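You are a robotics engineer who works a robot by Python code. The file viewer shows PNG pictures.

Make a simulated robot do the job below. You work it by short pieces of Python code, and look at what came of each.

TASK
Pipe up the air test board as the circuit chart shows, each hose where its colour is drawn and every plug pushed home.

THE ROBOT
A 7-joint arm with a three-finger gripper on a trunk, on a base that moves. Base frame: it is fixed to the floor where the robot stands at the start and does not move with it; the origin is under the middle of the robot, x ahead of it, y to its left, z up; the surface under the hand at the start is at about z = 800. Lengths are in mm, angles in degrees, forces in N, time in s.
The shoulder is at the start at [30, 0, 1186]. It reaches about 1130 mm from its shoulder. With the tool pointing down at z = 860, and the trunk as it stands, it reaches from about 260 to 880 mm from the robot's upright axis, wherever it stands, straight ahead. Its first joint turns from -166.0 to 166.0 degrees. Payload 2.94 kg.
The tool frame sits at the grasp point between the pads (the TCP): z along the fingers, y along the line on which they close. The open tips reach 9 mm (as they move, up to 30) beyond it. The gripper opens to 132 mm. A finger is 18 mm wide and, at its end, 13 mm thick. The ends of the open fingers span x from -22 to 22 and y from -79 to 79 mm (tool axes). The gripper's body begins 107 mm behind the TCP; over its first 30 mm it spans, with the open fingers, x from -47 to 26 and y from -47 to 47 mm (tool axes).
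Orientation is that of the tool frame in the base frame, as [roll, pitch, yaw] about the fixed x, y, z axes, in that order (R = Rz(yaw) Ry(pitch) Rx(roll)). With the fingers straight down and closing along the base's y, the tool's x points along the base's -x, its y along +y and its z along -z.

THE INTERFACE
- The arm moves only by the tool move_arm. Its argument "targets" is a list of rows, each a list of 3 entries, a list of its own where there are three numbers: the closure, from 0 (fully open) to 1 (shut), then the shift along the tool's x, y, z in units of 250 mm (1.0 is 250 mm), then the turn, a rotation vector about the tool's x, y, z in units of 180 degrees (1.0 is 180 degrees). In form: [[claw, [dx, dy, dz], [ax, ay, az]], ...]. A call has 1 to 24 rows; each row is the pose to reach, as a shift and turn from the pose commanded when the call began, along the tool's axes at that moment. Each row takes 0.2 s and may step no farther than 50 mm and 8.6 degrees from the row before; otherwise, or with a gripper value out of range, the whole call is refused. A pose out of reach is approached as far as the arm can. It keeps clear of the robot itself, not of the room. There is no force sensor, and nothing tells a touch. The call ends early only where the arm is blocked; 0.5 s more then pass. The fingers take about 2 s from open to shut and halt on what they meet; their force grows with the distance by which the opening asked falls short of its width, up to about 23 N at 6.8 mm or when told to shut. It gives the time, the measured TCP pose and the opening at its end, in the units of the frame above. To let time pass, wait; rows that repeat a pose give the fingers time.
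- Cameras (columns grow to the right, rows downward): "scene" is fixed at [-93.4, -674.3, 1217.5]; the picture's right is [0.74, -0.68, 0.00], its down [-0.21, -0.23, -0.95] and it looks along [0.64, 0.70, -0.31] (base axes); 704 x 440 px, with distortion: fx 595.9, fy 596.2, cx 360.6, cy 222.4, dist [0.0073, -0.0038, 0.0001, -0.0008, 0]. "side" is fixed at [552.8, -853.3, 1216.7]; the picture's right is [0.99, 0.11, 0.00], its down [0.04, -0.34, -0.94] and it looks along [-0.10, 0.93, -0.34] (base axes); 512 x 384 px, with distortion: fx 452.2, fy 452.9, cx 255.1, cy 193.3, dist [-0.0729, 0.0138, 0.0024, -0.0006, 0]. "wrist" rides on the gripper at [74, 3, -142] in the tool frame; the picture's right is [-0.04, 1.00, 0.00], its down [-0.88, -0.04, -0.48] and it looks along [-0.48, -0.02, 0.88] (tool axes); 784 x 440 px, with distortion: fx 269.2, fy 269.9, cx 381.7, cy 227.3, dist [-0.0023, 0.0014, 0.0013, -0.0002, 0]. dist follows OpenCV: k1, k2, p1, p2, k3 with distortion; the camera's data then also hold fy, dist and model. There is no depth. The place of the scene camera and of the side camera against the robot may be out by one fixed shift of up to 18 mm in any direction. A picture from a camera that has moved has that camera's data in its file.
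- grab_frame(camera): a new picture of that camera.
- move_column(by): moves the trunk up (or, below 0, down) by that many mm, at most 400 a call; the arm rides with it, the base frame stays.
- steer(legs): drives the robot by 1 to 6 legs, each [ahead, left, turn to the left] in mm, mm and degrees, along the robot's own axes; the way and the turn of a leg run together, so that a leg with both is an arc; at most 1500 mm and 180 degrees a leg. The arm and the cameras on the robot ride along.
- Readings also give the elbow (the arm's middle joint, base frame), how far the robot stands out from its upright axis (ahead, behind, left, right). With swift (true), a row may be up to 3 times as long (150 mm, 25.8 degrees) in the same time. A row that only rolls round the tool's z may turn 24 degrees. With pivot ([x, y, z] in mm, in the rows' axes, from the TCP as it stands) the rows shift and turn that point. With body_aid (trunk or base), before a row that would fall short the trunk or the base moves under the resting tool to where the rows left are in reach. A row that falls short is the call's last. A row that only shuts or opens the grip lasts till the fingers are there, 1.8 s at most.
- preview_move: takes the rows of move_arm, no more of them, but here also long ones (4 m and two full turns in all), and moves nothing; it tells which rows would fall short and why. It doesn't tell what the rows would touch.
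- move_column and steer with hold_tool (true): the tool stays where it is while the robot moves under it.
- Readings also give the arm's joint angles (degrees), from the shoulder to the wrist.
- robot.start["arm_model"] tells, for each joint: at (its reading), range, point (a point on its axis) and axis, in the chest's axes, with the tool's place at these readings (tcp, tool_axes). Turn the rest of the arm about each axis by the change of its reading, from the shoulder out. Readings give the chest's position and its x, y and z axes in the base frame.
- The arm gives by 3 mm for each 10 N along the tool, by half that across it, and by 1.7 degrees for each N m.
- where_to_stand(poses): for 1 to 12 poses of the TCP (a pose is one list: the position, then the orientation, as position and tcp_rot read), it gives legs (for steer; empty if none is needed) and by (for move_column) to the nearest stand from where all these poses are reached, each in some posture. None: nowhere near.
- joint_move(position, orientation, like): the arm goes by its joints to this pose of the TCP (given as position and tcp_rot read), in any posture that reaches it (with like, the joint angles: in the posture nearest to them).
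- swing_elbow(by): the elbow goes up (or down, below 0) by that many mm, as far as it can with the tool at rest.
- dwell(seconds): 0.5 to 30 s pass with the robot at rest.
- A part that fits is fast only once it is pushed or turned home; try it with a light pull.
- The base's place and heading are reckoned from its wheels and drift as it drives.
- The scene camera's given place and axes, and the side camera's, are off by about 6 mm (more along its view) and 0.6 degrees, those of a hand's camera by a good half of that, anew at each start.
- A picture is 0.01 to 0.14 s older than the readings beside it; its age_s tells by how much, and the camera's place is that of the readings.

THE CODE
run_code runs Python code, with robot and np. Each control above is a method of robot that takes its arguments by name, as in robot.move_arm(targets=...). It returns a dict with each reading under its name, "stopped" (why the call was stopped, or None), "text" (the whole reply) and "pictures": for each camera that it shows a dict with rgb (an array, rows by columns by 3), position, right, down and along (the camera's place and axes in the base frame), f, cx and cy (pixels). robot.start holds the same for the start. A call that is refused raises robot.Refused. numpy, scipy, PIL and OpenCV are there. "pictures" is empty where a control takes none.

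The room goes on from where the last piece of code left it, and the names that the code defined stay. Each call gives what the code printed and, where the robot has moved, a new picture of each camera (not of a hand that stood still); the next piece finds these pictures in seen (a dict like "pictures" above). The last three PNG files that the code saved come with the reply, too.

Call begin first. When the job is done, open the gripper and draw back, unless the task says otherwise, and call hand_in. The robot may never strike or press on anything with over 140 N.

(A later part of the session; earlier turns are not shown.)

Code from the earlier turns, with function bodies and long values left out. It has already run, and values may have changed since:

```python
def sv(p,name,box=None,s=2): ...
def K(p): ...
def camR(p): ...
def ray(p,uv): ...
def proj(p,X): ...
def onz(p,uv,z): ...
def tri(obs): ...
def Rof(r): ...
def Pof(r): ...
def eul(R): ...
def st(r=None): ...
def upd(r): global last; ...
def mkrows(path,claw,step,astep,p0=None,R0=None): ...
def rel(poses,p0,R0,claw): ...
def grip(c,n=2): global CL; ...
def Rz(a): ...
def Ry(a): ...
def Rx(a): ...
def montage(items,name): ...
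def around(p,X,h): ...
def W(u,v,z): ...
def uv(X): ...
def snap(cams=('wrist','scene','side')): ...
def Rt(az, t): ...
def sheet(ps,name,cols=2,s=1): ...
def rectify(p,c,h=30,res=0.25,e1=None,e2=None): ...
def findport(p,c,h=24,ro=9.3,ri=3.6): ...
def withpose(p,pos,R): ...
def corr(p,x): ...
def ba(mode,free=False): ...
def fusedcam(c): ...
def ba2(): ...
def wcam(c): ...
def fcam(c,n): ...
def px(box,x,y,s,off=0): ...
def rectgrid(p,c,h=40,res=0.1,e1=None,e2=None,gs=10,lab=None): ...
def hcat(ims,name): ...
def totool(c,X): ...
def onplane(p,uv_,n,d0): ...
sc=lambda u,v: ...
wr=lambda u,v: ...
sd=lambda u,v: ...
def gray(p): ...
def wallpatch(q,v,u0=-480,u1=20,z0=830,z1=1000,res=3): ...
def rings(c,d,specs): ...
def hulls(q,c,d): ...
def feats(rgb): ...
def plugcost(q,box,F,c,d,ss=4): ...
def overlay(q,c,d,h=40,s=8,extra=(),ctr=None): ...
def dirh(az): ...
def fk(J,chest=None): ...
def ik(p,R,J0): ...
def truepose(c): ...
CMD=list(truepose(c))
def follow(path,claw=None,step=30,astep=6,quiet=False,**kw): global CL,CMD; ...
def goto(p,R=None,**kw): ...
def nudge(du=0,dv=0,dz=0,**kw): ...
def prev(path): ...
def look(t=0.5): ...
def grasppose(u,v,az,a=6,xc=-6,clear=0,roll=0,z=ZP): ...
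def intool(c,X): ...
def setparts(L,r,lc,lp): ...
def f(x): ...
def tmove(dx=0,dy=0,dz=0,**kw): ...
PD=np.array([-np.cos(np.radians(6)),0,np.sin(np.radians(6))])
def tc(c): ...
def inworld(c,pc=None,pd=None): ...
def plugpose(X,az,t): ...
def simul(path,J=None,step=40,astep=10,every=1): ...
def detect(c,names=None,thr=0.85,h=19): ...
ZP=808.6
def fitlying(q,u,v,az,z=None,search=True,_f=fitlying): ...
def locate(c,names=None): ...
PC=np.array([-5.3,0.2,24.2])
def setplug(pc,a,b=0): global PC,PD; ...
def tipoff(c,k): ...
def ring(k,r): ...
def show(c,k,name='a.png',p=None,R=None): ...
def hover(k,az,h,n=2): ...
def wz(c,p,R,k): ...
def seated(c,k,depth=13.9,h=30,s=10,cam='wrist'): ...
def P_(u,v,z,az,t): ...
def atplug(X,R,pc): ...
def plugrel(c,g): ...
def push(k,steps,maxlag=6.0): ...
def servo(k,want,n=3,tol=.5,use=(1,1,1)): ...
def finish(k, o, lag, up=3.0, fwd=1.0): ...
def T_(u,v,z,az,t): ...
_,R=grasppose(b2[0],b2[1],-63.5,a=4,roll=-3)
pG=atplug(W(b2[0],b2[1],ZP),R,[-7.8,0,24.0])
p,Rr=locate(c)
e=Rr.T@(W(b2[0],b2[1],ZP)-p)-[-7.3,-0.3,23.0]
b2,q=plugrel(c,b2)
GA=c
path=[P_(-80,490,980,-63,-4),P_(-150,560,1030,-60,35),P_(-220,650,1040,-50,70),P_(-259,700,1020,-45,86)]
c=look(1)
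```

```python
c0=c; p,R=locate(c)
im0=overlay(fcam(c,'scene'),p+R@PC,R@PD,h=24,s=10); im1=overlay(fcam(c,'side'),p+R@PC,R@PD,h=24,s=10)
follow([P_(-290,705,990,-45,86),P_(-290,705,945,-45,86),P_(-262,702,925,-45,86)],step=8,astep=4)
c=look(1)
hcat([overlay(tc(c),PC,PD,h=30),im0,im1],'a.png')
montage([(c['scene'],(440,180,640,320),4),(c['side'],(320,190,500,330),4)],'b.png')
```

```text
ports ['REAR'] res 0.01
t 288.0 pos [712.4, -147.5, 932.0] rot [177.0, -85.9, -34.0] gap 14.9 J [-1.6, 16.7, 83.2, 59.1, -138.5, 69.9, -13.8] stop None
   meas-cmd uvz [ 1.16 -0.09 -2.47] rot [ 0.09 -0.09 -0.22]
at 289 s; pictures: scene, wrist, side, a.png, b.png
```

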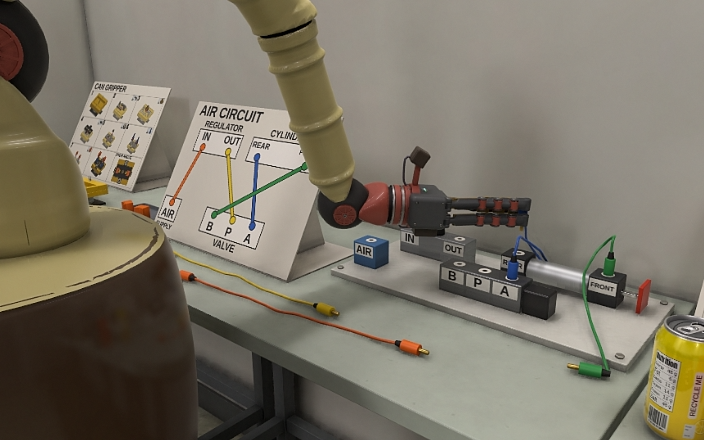

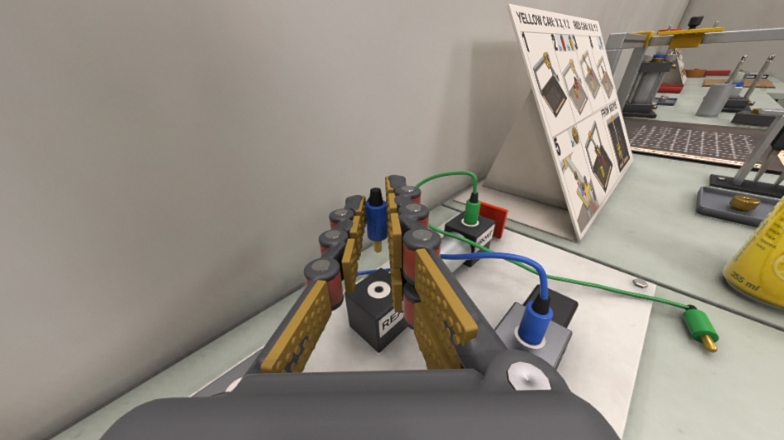

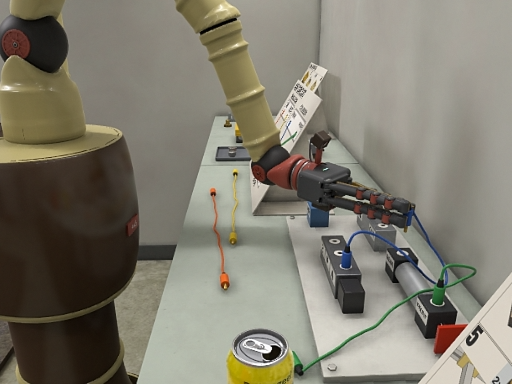

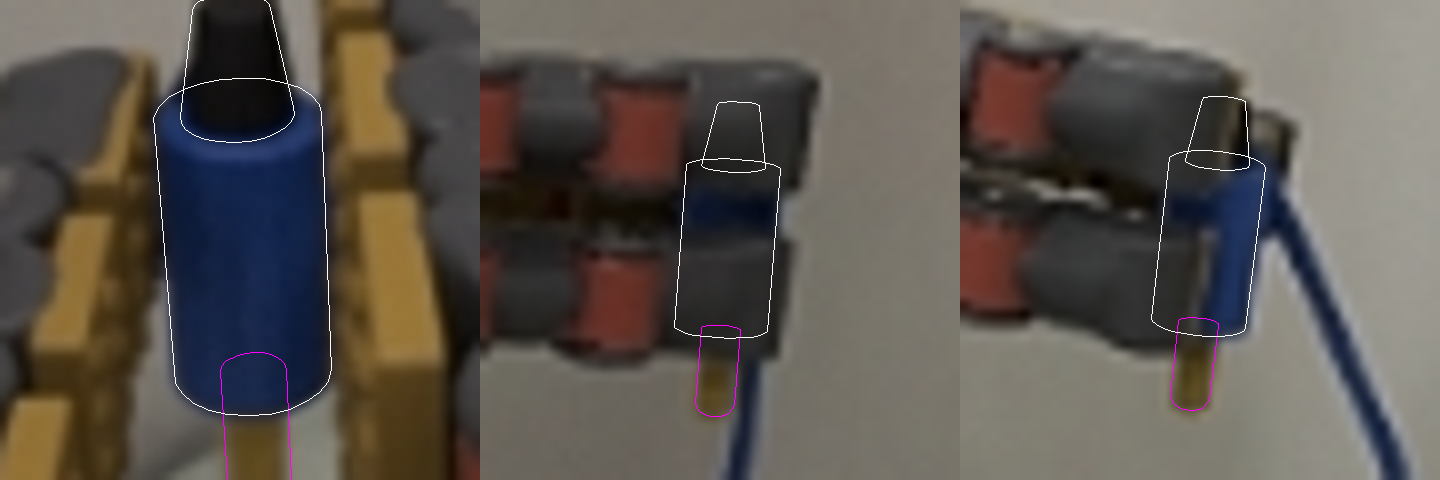

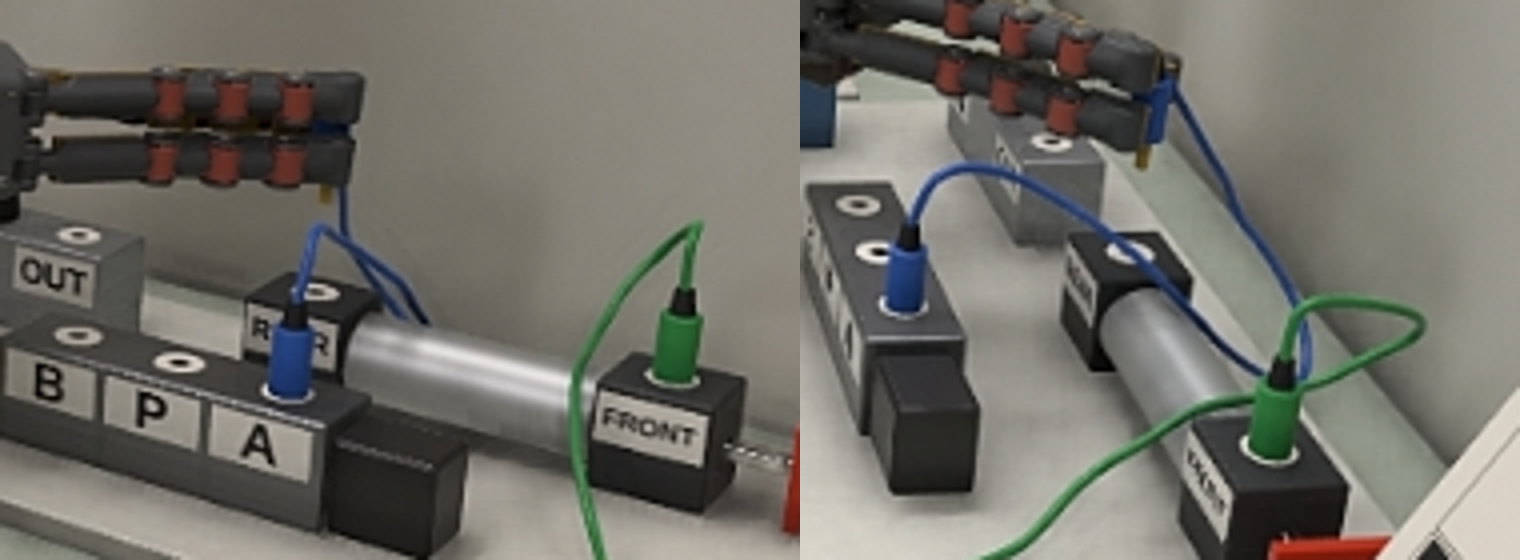

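```python
c,p,R=hover('REAR',-45,4,3); show(c,'REAR',p=p,R=R)
```

```text
t 290.4 pos [712.9, -145.5, 898.0] rot [177.7, -85.8, -34.5] gap 14.9 J [-1.7, 22.6, 82.9, 55.4, -138.8, 71.4, -12.4] stop None
   meas-cmd uvz [-0.06  0.87 -1.59] rot [ 0.29 -0.2  -0.19]
  ports ['OUT'] res 0.0
  tip-port uvz [ 0.02 -0.22  5.07] tilt u,v [-0.07 -0.16]
  ports ['OUT'] res 0.0
  tip-port uvz [-0.02  0.41  3.84] tilt u,v [-0.03 -0.28]
  ports ['OUT'] res 0.01
  tip-port uvz [ 0.02 -1.14  4.65] tilt u,v [-0.05 -0.22]
  ports ['OUT'] res 0.0
  tip-port uvz [ 0.63 -0.2   4.05] tilt u,v [-0.05 -0.2 ]
at 294 s; pictures: scene, wrist, side, a.png
```

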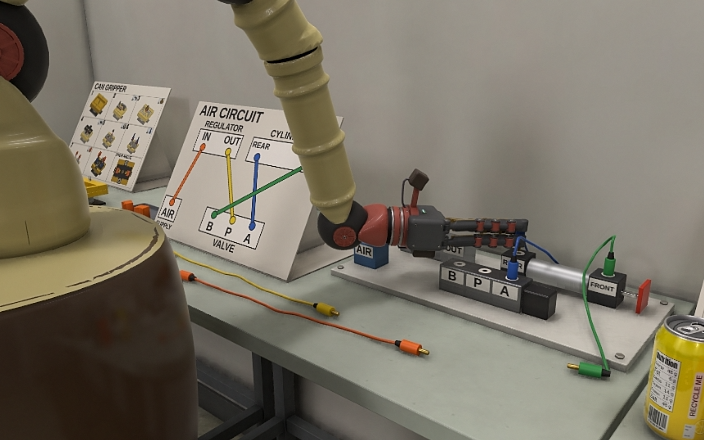

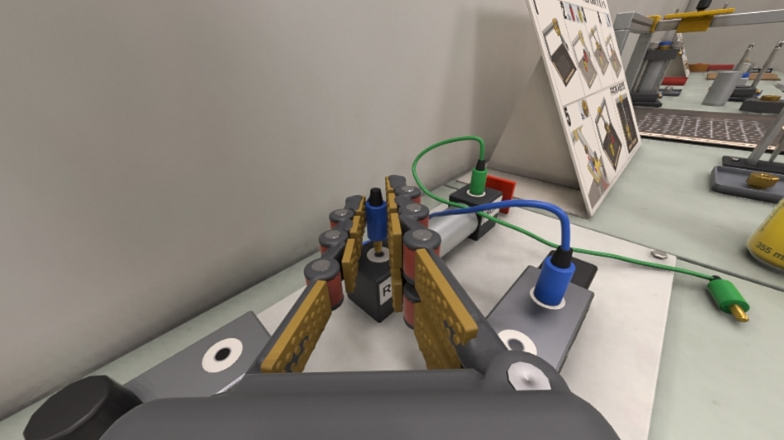

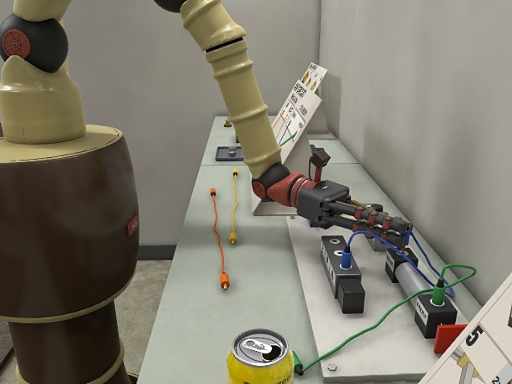

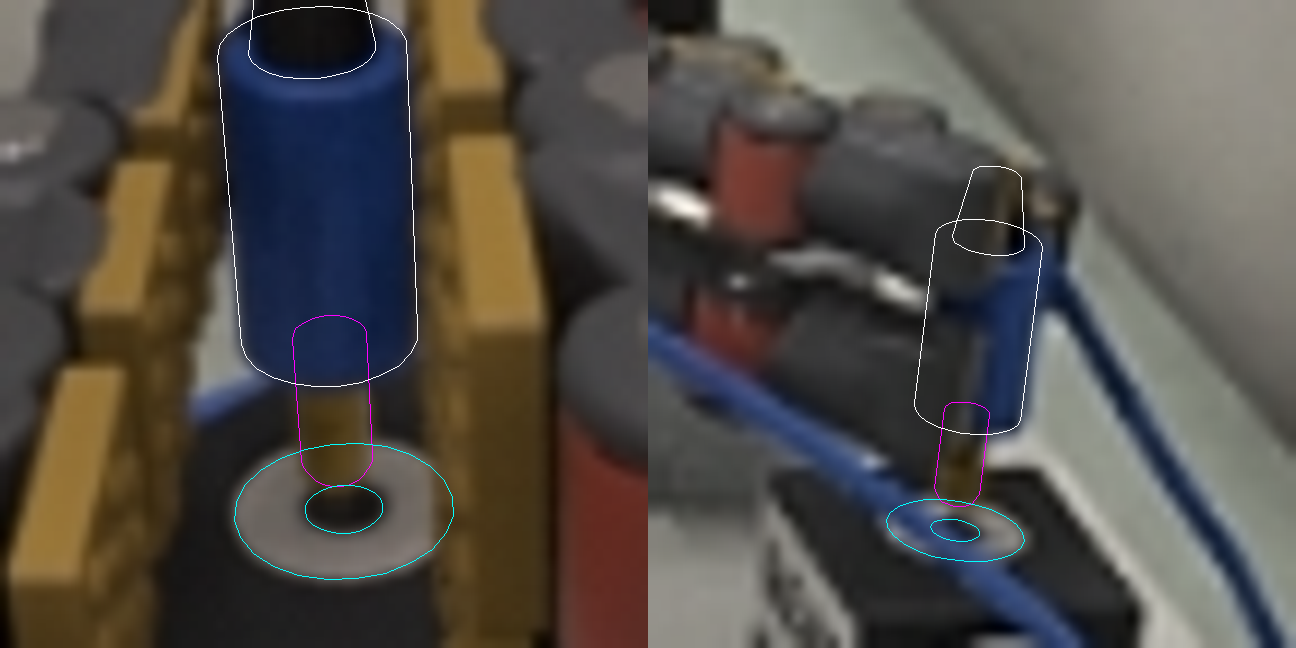

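```python
nudge(-0.4,0.1,0,quiet=True)
c,o,lag=push('REAR',[-4,-3,-4,-4,-3,-2.5,-2,-2],maxlag=4.5)
```

```text
ports ['OUT'] res 0.0
  tip-port uvz [ 0.09  0.33 -0.62] tilt u,v [-0.02 -0.24]
   lag [ 0.52 -0.59 -2.  ] 14.9
  ports ['OUT'] res 0.01
  tip-port uvz [-0.19  0.07 -2.53] tilt u,v [-0.21 -0.22]
   lag [ 0.36 -0.85 -0.97] 14.9
  ports ['OUT', 'P'] res 0.01
  tip-port uvz [-0.19  0.15 -7.09] tilt u,v [-0.23  0.07]
   lag [ 0.43 -0.9  -1.62] 14.9
  ports ['OUT', 'P'] res 0.01
  tip-port uvz [-0.21  0.12 -8.22] tilt u,v [-0.37  0.19]
   lag [ 0.52 -0.99  1.17] 14.9
  ports ['OUT', 'P'] res 0.01
  tip-port uvz [-0.19  0.17 -9.33] tilt u,v [-0.47  0.39]
   lag [ 0.6  -1.06  2.97] 14.9
  ports ['OUT', 'P'] res 0.02
  tip-port uvz [ -0.16   0.18 -13.17] tilt u,v [-0.6   0.37]
   lag [ 0.73 -1.02  1.6 ] 14.9
  ports ['OUT', 'P'] res 0.0
  tip-port uvz [ -0.16   0.2  -13.33] tilt u,v [-0.67  0.49]
   lag [ 0.74 -1.1   3.39] 14.9
  ports ['OUT', 'P'] res 0.02
  tip-port uvz [ -0.23   0.26 -13.2 ] tilt u,v [-0.95  0.73]
   lag [ 0.87 -1.18  5.36] 14.9
at 304 s; pictures: scene, wrist, side, a.png
```

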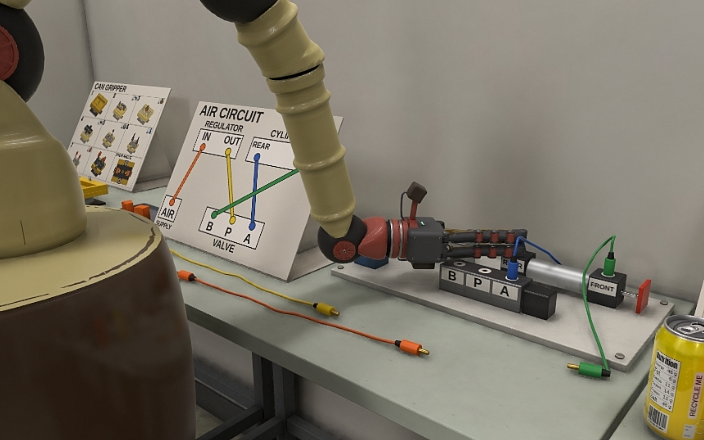

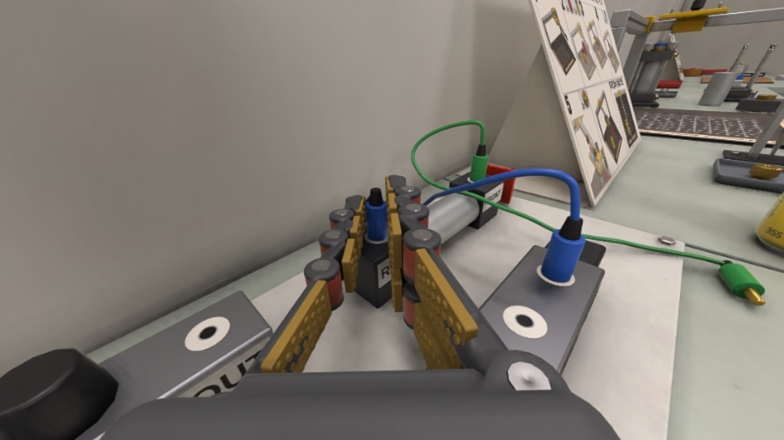

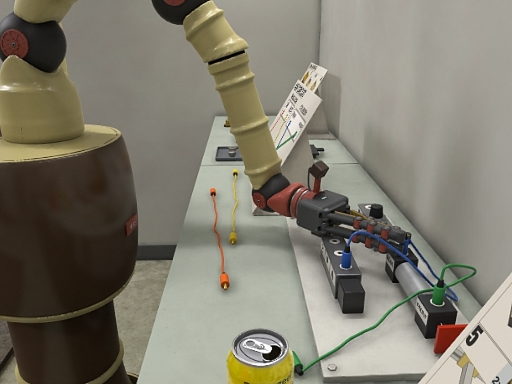

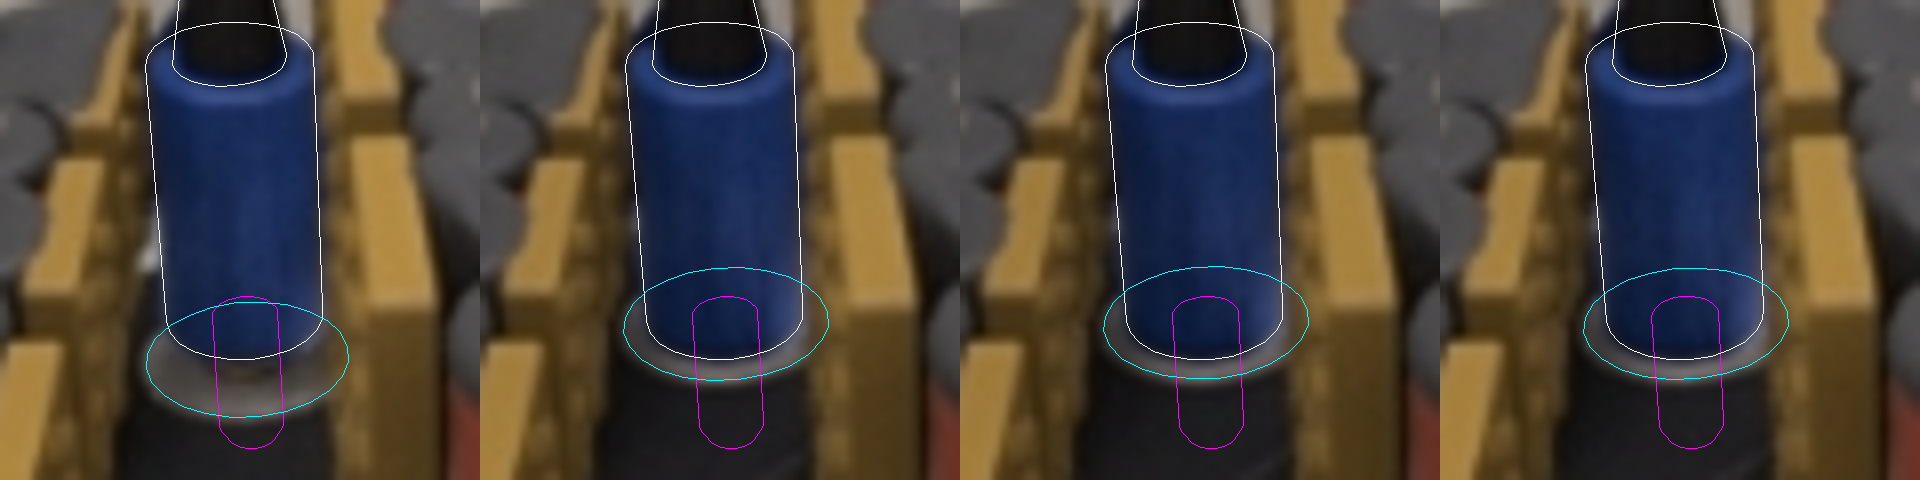

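```python
finish('REAR',o,lag,up=2.5,fwd=0.5)
```

```text
t 306.2 pos [713.0, -144.5, 879.8] rot [177.1, -86.7, -34.1] gap 23.5 J [-1.9, 26.8, 82.3, 52.7, -138.8, 72.9, -11.8] stop None
  ports ['OUT', 'P'] res 0.01
  tip-port uvz [  0.9    1.24 -13.19] tilt u,v [-0.56  0.42]
  ports ['OUT', 'P'] res 0.0
  tip-port uvz [ -0.64  -0.02 -13.25] tilt u,v [-0.29  0.17]
  ports ['OUT', 'P'] res 0.01
  tip-port uvz [ -0.65   0.3  -10.79] tilt u,v [-0.19  0.1 ]
t 311.3 pos [713.4, -147.2, 882.1] rot [177.6, -86.3, -34.8] gap 14.7 J [-1.7, 25.8, 82.4, 53.6, -138.9, 72.4, -11.9] stop None
  ports ['OUT', 'P'] res 0.02
  tip-port uvz [ -0.85   0.68 -10.48] tilt u,v [-0.29  0.  ]
  ports ['OUT', 'P'] res 0.01
  tip-port uvz [ -0.86   0.76 -10.56] tilt u,v [-0.59  0.59]
   lag [ 0.92 -0.14  3.25] 14.7
  ports ['OUT', 'P'] res 0.02
  tip-port uvz [ -1.13   1.15 -11.29] tilt u,v [-0.92  0.59]
   lag [0.94 0.34 5.47] 14.7
  ports ['OUT', 'P'] res 0.02
  tip-port uvz [ -1.19   1.29 -11.21] tilt u,v [-1.09  0.82]
   lag [0.97 0.32 6.43] 14.7
  moved by -0.7291589561974661
  ports ['OUT', 'P'] res 0.01
  tip-port uvz [ -1.1    1.09 -11.11] tilt u,v [-0.2   0.15]
   pull lag [ 0.38  0.41 -1.93] rose 0.09998865841896531
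t 319.3 pos [713.4, -146.0, 878.9] rot [179.4, -86.2, -36.5] gap 27.6 J [-1.6, 26.2, 82.3, 53.5, -139.2, 72.6, -11.5] stop None
  ports ['OUT', 'P'] res 0.01
at 320 s; pictures: scene, wrist, side, a.png
```

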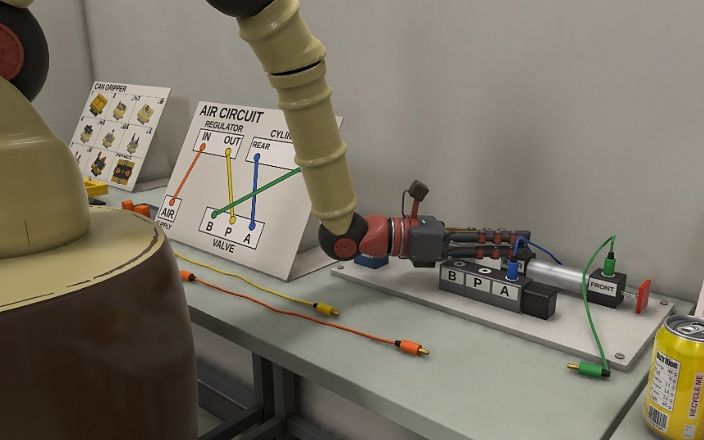

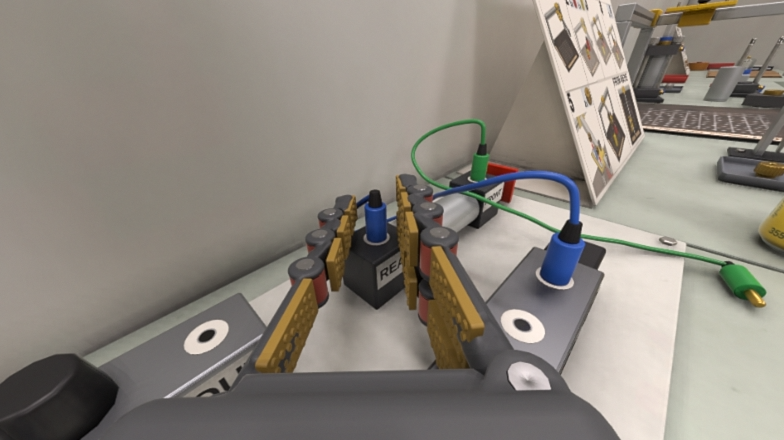

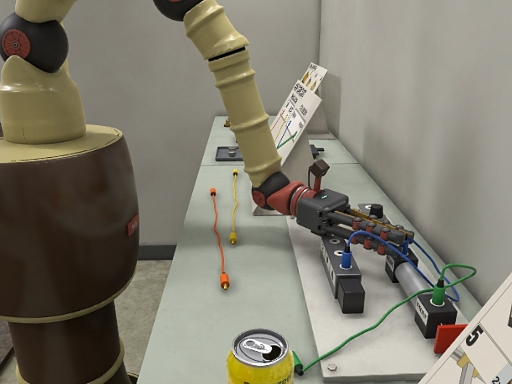

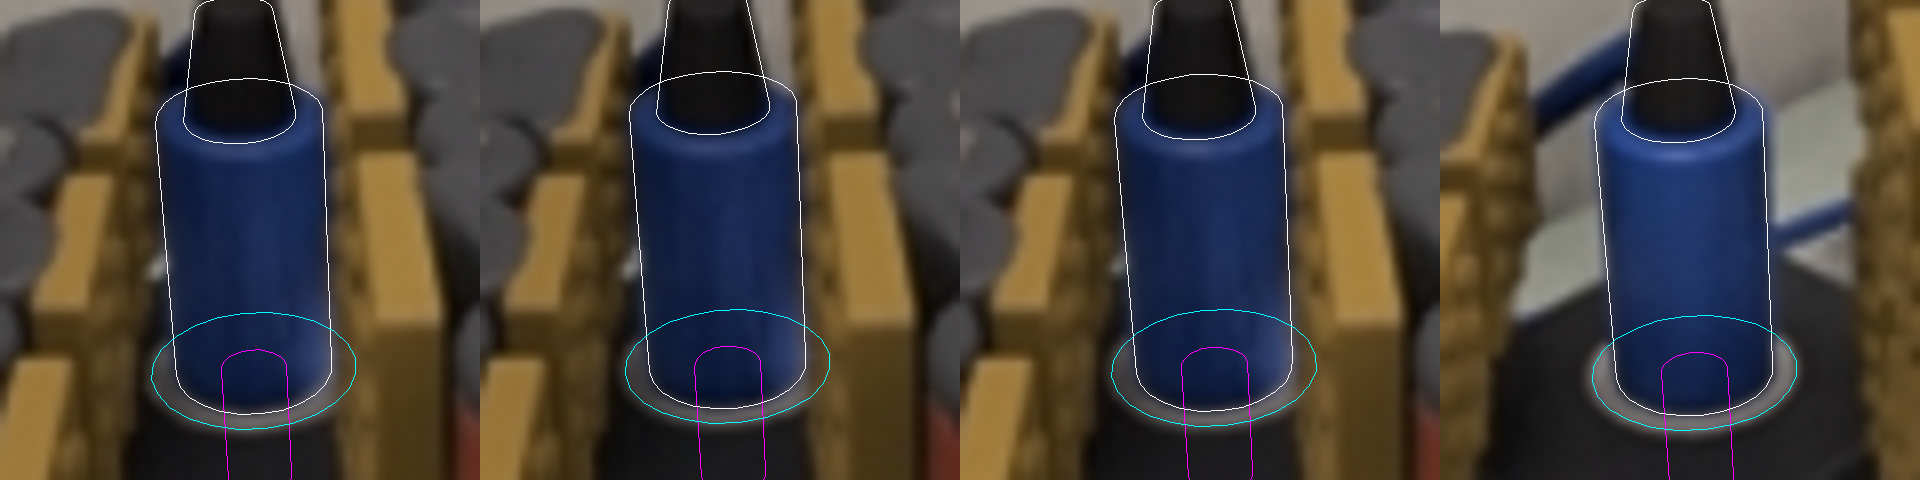

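```python
goto(CMD[0]-CMD[1][:,2]*14+[0,0,6],step=5,quiet=True); nudge(dz=50,step=12,quiet=True)
path=[T_(-235,675,1040,-45,85),T_(-190,600,1060,-55,55),T_(-170,520,1060,-65,20),T_(-190,470,1040,-90,0),T_(-220,430,1020,180,0),T_(-240,410,980,110,0)]
follow(path,step=40,astep=8)
def approach(g,a=4,roll=0,claw=0.80,h=45):
    _,R=grasppose(*g,a=a,roll=roll); pG=atplug(W(g[0],g[1],ZP),R,[-7.3,0,23.0])
    follow([(pG+[0,0,h],R)],claw=claw,step=20,astep=6,quiet=True)
    c=look(); q=wcam(c); g=fitlying(q,*g); print('seen',g)
    _,R=grasppose(*g,a=a,roll=roll); pG=atplug(W(g[0],g[1],ZP),R,[-7.3,0,23.0]); lag=truepose(c)[0]-CMD[0]
    follow([(pG-lag+[0,0,12],R)],step=8,astep=3,quiet=True)
    c=look(); g,q=plugrel(c,g); overlay(q,W(g[0],g[1],ZP),-dirh(g[2]),h=60,s=6).save('a.png'); return g,c
def take(g,a=4,zt=23.0):
    for i in range(2):
        c=look(); p,Rr=locate(c); g=fitlying(c.get('q',wcam(c)),*g,search=False); e=Rr.T@(W(g[0],g[1],ZP)-p)-[-7.3,0,zt+(3 if i==0 else 0)]; print('  e',e)
        tmove(*e,step=2,quiet=True)
    c=look(); g,q=plugrel(c,g)
    grip(1.0,5); c=look(); p,Rr=locate(c); g=fitlying(c.get('q',wcam(c)),*g,search=False); pc=Rr.T@(W(g[0],g[1],ZP)-p); print('in tool',pc)
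    setplug(pc+[-0.85,0,1.35],a); GA=c
    follow([(CMD[0]+[0,0,10],CMD[1]),(CMD[0]+[0,0,50],CMD[1])],step=10)
    c=look(); hcat([overlay(tc(c),PC,PD),overlay(fcam(c,'side'),*inworld(c),h=32,s=10),overlay(fcam(c,'scene'),*inworld(c),h=32,s=10)],'a.png'); return c
g,c=approach([-252,404,95.5])
```

```text
t 331.1 pos [438.3, -180.5, 978.2] rot [-180.0, 0.2, 117.7] gap 27.6 J [24.0, 3.2, 33.0, 109.9, -0.1, 33.7, 38.4] stop None
   meas-cmd uvz [ 0.97 -0.67 -1.8 ] rot [ 0.  -0.2  0.2]
seen [-250.82  403.6    95.62]
  ports ['B', 'P'] res 0.08
  plug [-250.79  404.4    95.35] in tool [-6.4   0.4  36.56] lag [-0.17 -0.62 -1.68]
at 335 s; pictures: scene, wrist, side, a.png
```

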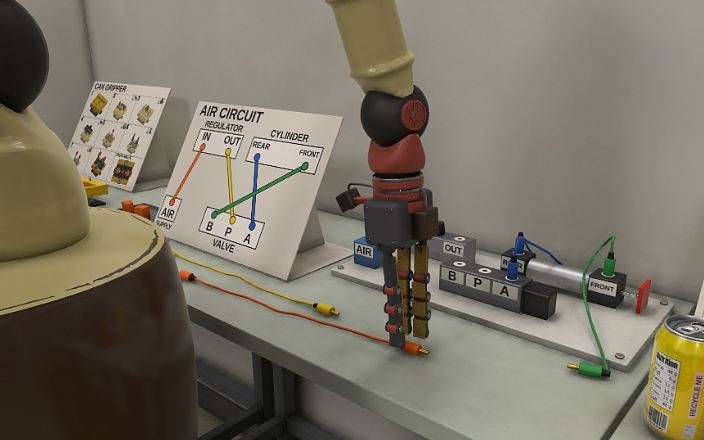

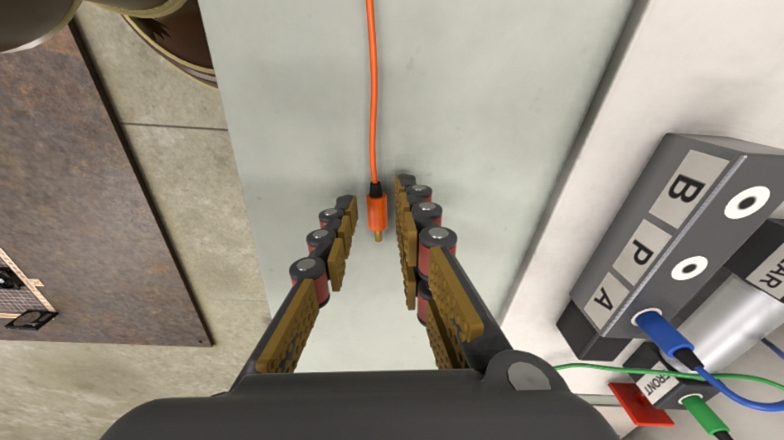

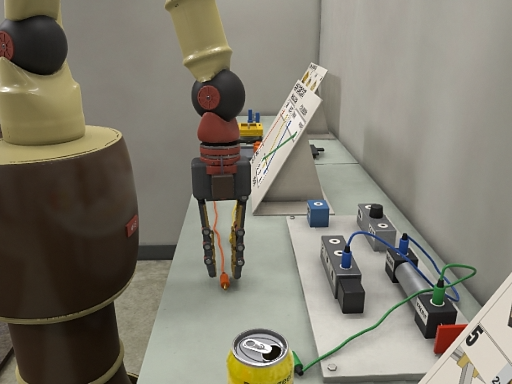

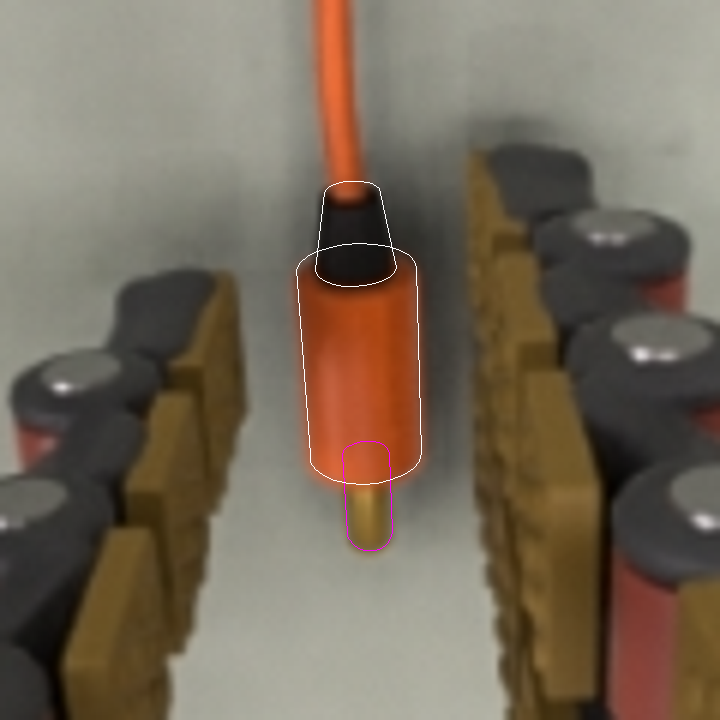

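```python
c=take(g)
path=[(CMD[0]+W(-50,-10,120),CMD[1]),P_(-340,385,1080,70,25),P_(-350,380,1160,40,50),P_(-350,380,1240,20,60)]
simul(path,every=2); prev(path);
```

```text
ports ['B', 'P'] res 0.08
  e [ 0.9   0.44 10.57]
  ports ['P'] res 0.0
  e [-0.3  -0.96  3.43]
  ports ['P'] res 0.01
  plug [-250.5   404.03   95.67] in tool [-7.14  0.27 23.35] lag [ 0.36 -0.38 -0.91]
t 341.1 pos [432.4, -183.5, 831.6] rot [-179.8, 4.0, 103.6] gap 14.6 J [22.7, 14.5, 44.5, 104.3, -13.1, 14.6, 66.3] stop None
  ports ['P'] res 0.01
in tool [-7.7   0.52 23.18]
t 343.2 pos [433.2, -183.2, 881.4] rot [-179.8, 4.0, 103.6] gap 14.6 J [22.7, 9.5, 41.1, 107.6, -9.8, 19.6, 62.9] stop None
   meas-cmd uvz [ 1.13  0.59 -0.89] rot [ 0.19 -0.   -0.08]
[ 24.   8.  39. 108.  -8.  23.  59.] 0.0 tcp [-255.  401.  912.] wrist [-236.  399. 1180.] elbow [-121.  217. 1534.]
[ 27.   4.  35. 109.  -6.  31.  54.] 0.0 tcp [-280.  396.  972.] wrist [-261.  394. 1240.] elbow [-110.  181. 1562.]
[ 34.   3.  30. 105.   5.  43.  45.] 0.0 tcp [-305.  391. 1028.] wrist [-320.  385. 1296.] elbow [-116.  157. 1577.]
[43.  7. 25. 98. 17. 60. 43.] 0.0 tcp [-330.  386. 1080.] wrist [-408.  361. 1335.] elbow [-147.  148. 1576.]
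[51.  9. 23. 95. 29. 71. 44.] 0.0 tcp [-346.  380. 1125.] wrist [-467.  312. 1354.] elbow [-167.  130. 1576.]
[58.  8. 23. 97. 41. 76. 47.] 0.0 tcp [-354.  373. 1163.] wrist [-488.  244. 1357.] elbow [-169.  103. 1581.]
[ 64.   3.  23. 102.  53.  78.  50.] 0.0 tcp [-357.  368. 1208.] wrist [-474.  187. 1368.] elbow [-144.   77. 1594.]
[ 67.  -4.  23. 109.  63.  76.  55.] 0.0 tcp [-355.  364. 1260.] wrist [-435.  146. 1394.] elbow [ -93.   54. 1611.]
every row is in reach
at 344 s; pictures: scene, wrist, side, a.png
```

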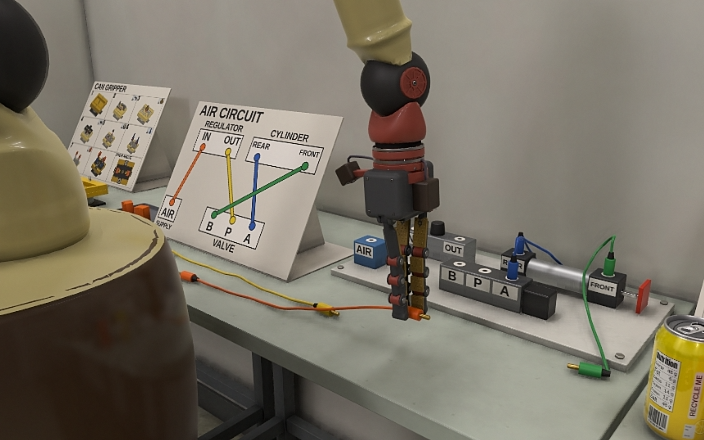

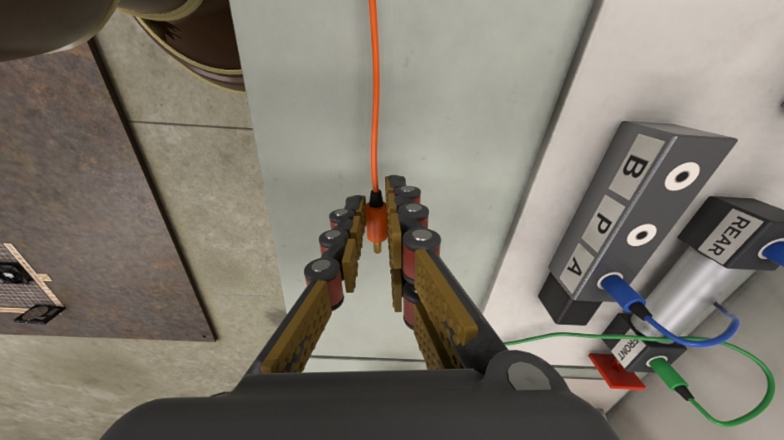

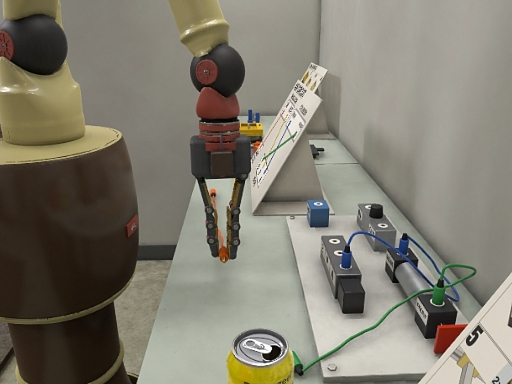

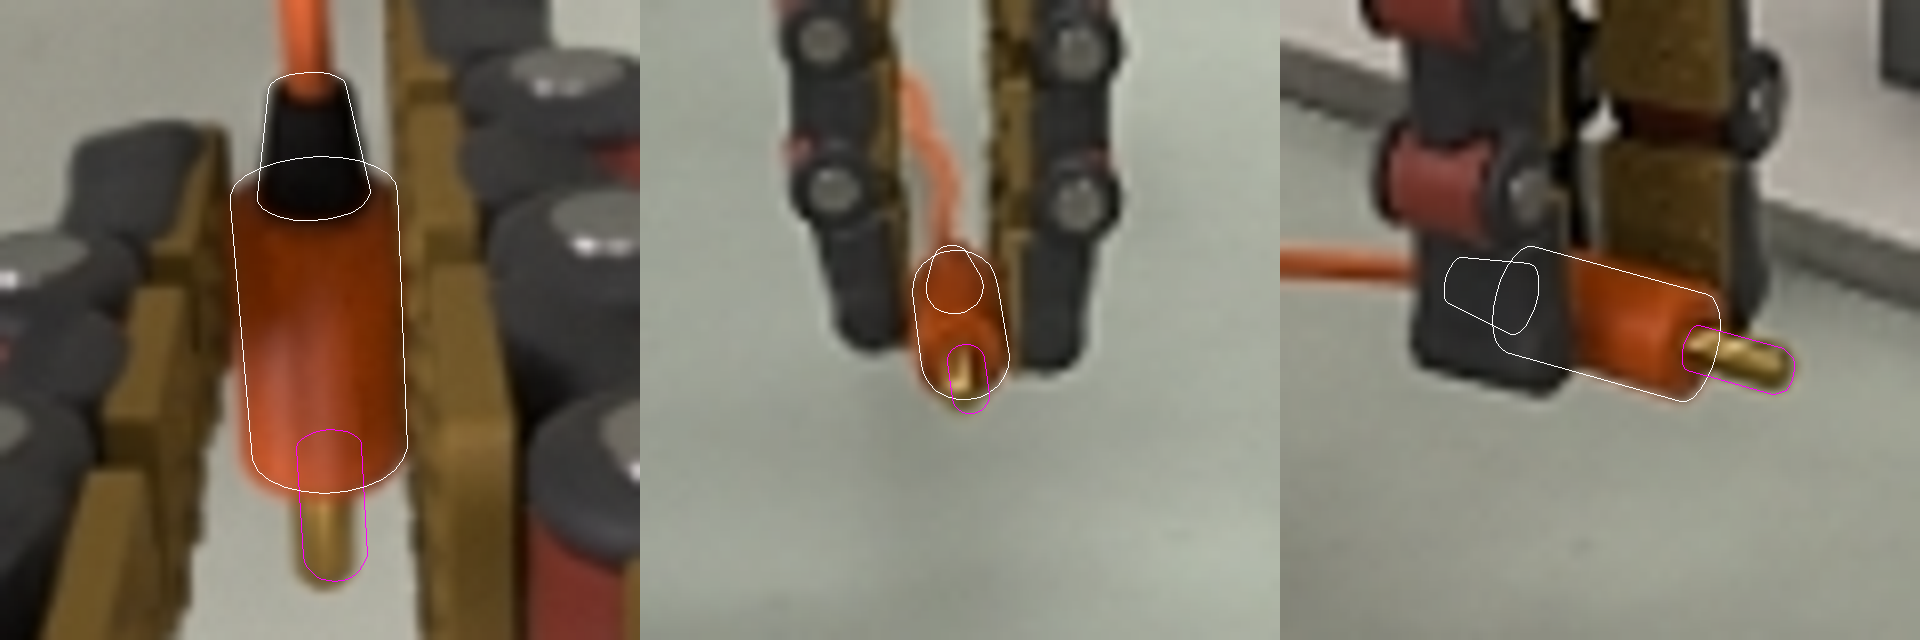

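```python
setplug([-9.0,0.15,24.3],3.5,-1.2)
path=[(CMD[0]+W(-50,-10,120),CMD[1]),P_(-340,385,1080,70,25),P_(-350,380,1160,40,50),P_(-350,380,1225,20,60)]
follow(path,step=12,astep=3)
c=look(2)
```

```text
t 354.2 pos [408.0, -302.3, 1243.2] rot [-179.9, -60.2, 27.9] gap 14.6 J [67.4, -4.2, 23.8, 109.8, 63.3, 75.2, 52.6] stop None
   meas-cmd uvz [ 0.01 -1.82 -1.74] rot [ 0.1  0.2 -0. ]
at 356 s; pictures: scene, wrist, side
```

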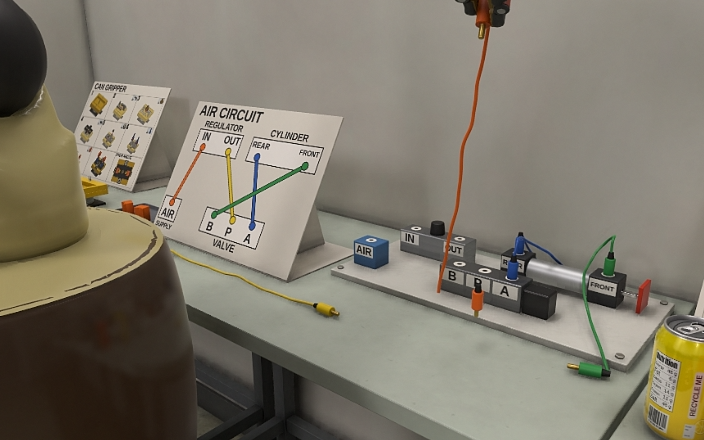

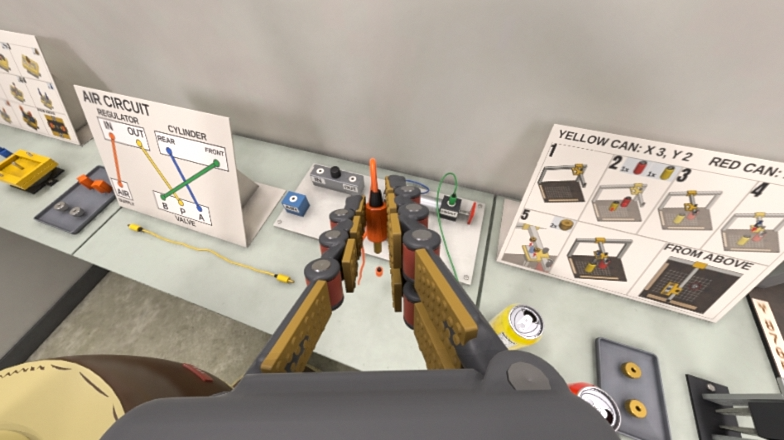

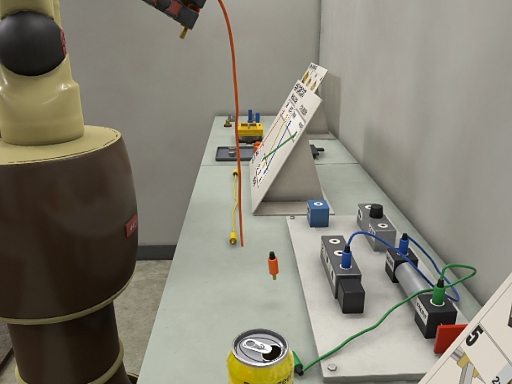

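```python
c=look(20); c2=look(0.7)
montage([(c['scene'],(400,230,540,350),3),(c['side'],(200,210,330,330),3),(c2['scene'],(400,230,540,350),3),(c2['side'],(200,210,330,330),3)],'a.png')
```

```text
at 380 s; pictures: scene, wrist, side, a.png
```

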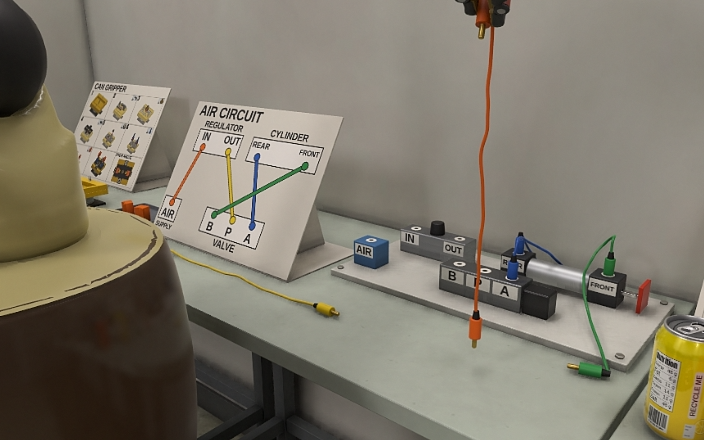

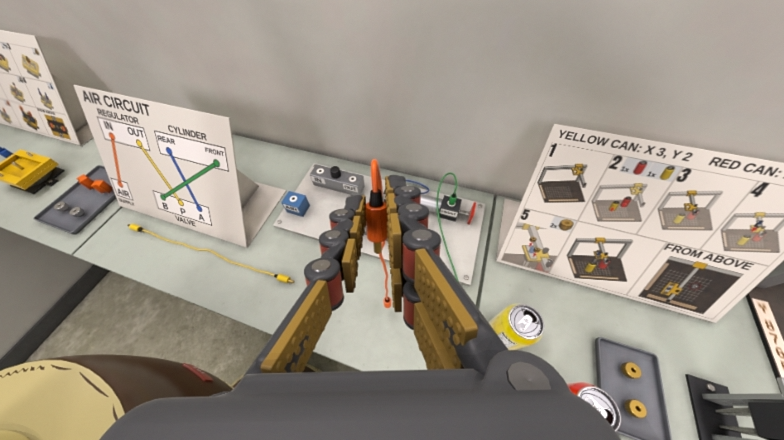

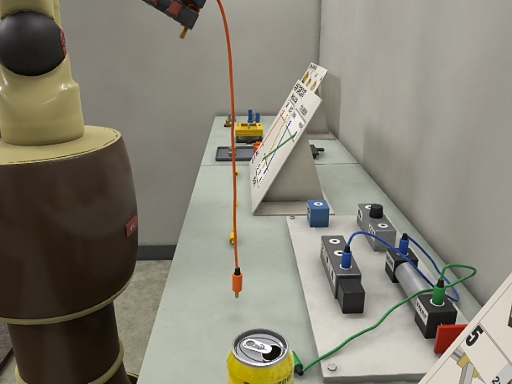

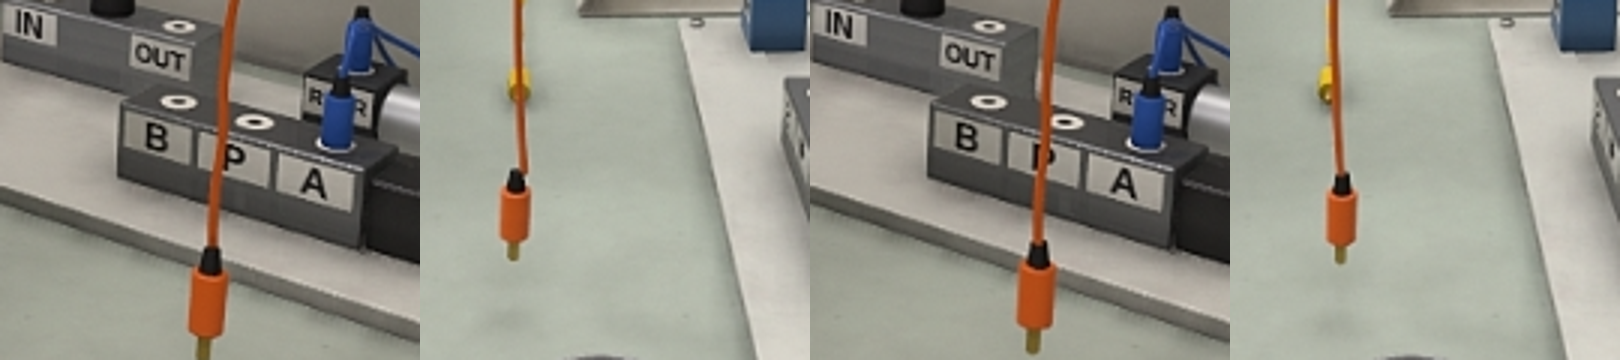

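```python
path=[P_(-348,380,1203,20,60),P_(-315,400,1188,20,61),P_(-262,430,1158,20,65),P_(-193,470,1105,20,72),P_(-123,520,1030,20,80),P_(-60,570,960,20,86),P_(-28.5,598,925,20,86.5)]
simul(path+[P_(-28.5,598,868,20,86.5)],every=3); prev(path+[P_(-28.5,598,868,20,86.5)])
follow(path,step=10,astep=3)
c=look(1); p,R=locate(c)
hcat([overlay(tc(c),PC,PD,h=36),overlay(fcam(c,'scene'),p+R@PC,R@PD,h=24,s=12),overlay(fcam(c,'side'),p+R@PC,R@PD,h=24,s=12)],'a.png')
```

```text
[ 67.  -3.  25. 110.  64.  73.  50.] 0.0 tcp [-354.  364. 1223.] wrist [-433.  146. 1357.] elbow [-112.   57. 1604.]
[ 61.  -6.  29. 117.  73.  69.  44.] 0.0 tcp [-294.  398. 1192.] wrist [-376.  174. 1314.] elbow [ -98.   64. 1601.]
[ 52.  -7.  38. 121.  89.  67.  29.] 0.0 tcp [-223.  438. 1140.] wrist [-309.  202. 1233.] elbow [-113.   89. 1581.]
[ 41.  -0.  50. 119. 108.  73.  11.] 0.0 tcp [-154.  483. 1069.] wrist [-243.  237. 1128.] elbow [-152.  156. 1524.]
[ 27.  12.  61. 108. 125.  84.  -0.] 0.0 tcp [-89. 531. 995.] wrist [-180.  281. 1023.] elbow [-159.  250. 1436.]
[ 15.  23.  64.  97. 137.  90.  -3.] 0.0 tcp [-36. 576. 935.] wrist [-128.  324.  952.] elbow [-124.  314. 1366.]
every row is in reach
t 392.5 pos [574.9, 44.3, 933.5] rot [177.3, -86.5, 30.6] gap 14.6 J [14.9, 22.1, 64.6, 98.3, 137.4, 90.5, -3.6] stop None
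   meas-cmd uvz [ 1.33 -0.14 -1.97] rot [-0.01  0.   -0.16]
  ports ['AIR', 'OUT', 'B', 'P'] res 0.12
at 394 s; pictures: scene, wrist, side, a.png
```

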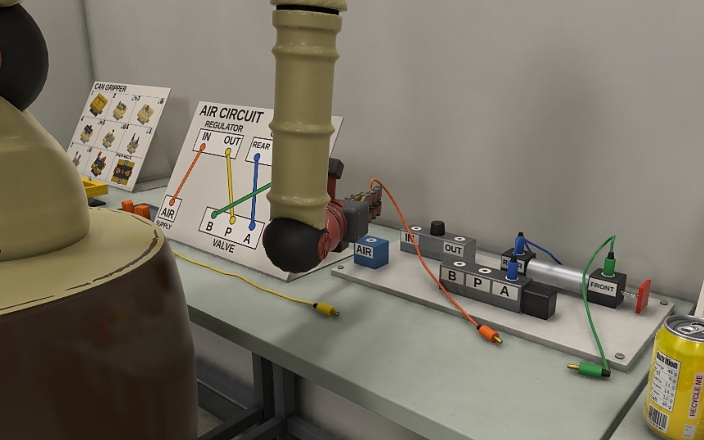

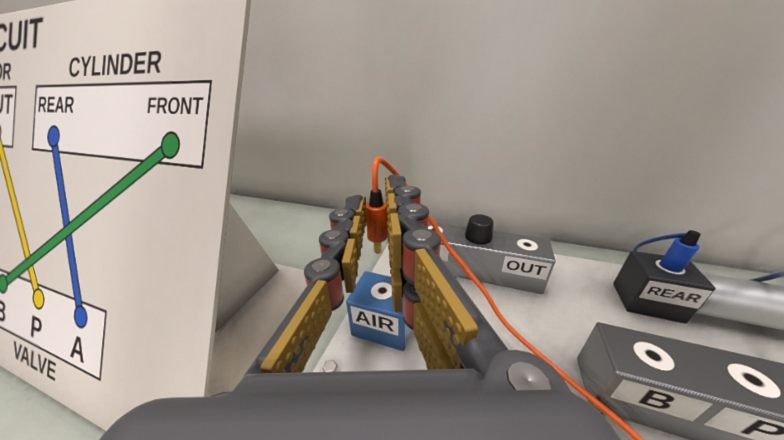

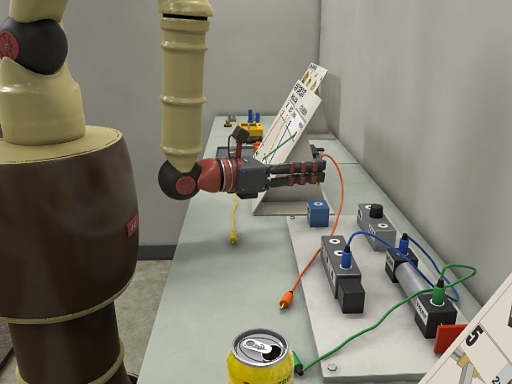

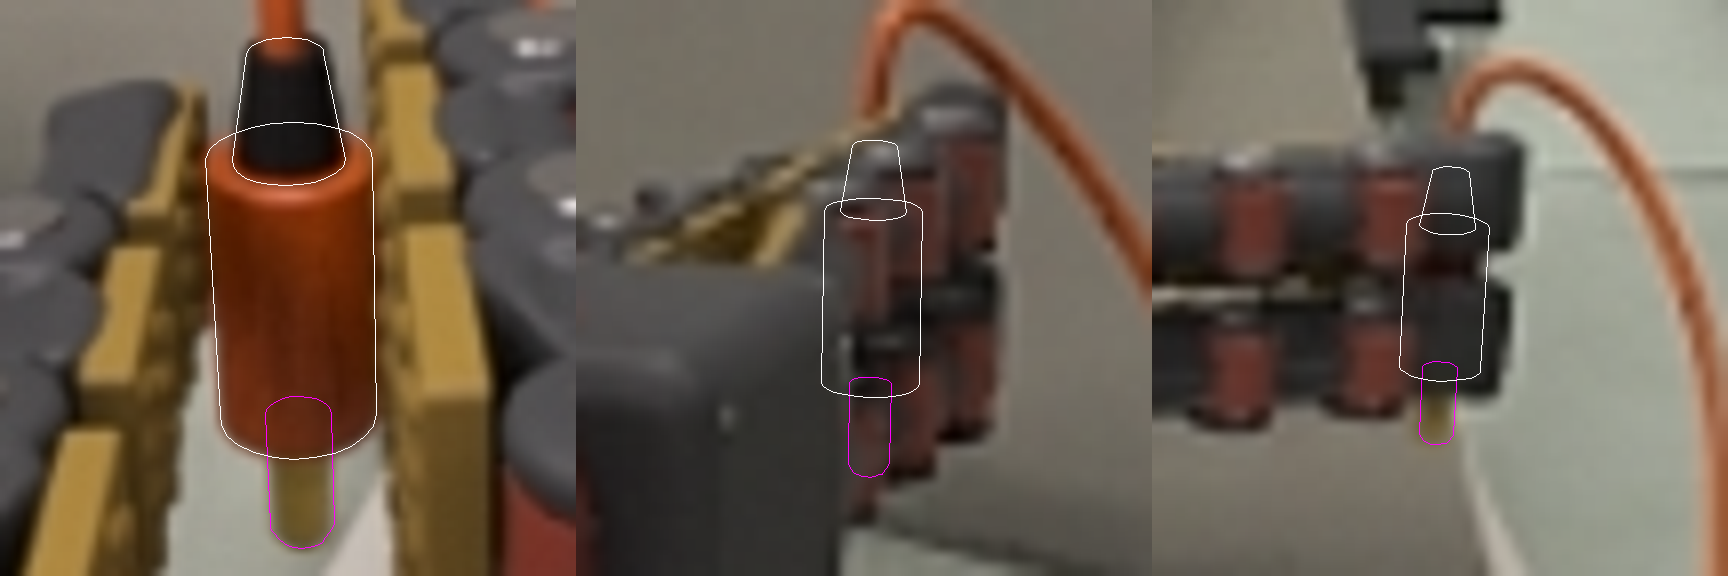

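```python
setplug([-8.7,0.15,23.8],3.5,-1.2)
c,p,R=hover('AIR',20,4,3); show(c,'AIR',p=p,R=R)
```

```text
t 394.7 pos [574.4, 43.4, 899.7] rot [177.6, -86.6, 30.2] gap 14.6 J [14.9, 27.5, 66.0, 93.5, 137.4, 92.0, -5.0] stop None
   meas-cmd uvz [ 0.33 -1.19 -0.55] rot [-0.1   0.1  -0.14]
  ports ['IN', 'OUT', 'B'] res 0.03
  tip-port uvz [ 1.4  -1.08  5.18] tilt u,v [ 0.95 -0.37]
  ports ['IN', 'OUT', 'B'] res 0.07
  tip-port uvz [-0.04 -0.21  3.51] tilt u,v [ 0.99 -0.35]
at 396 s; pictures: scene, wrist, side, a.png
```

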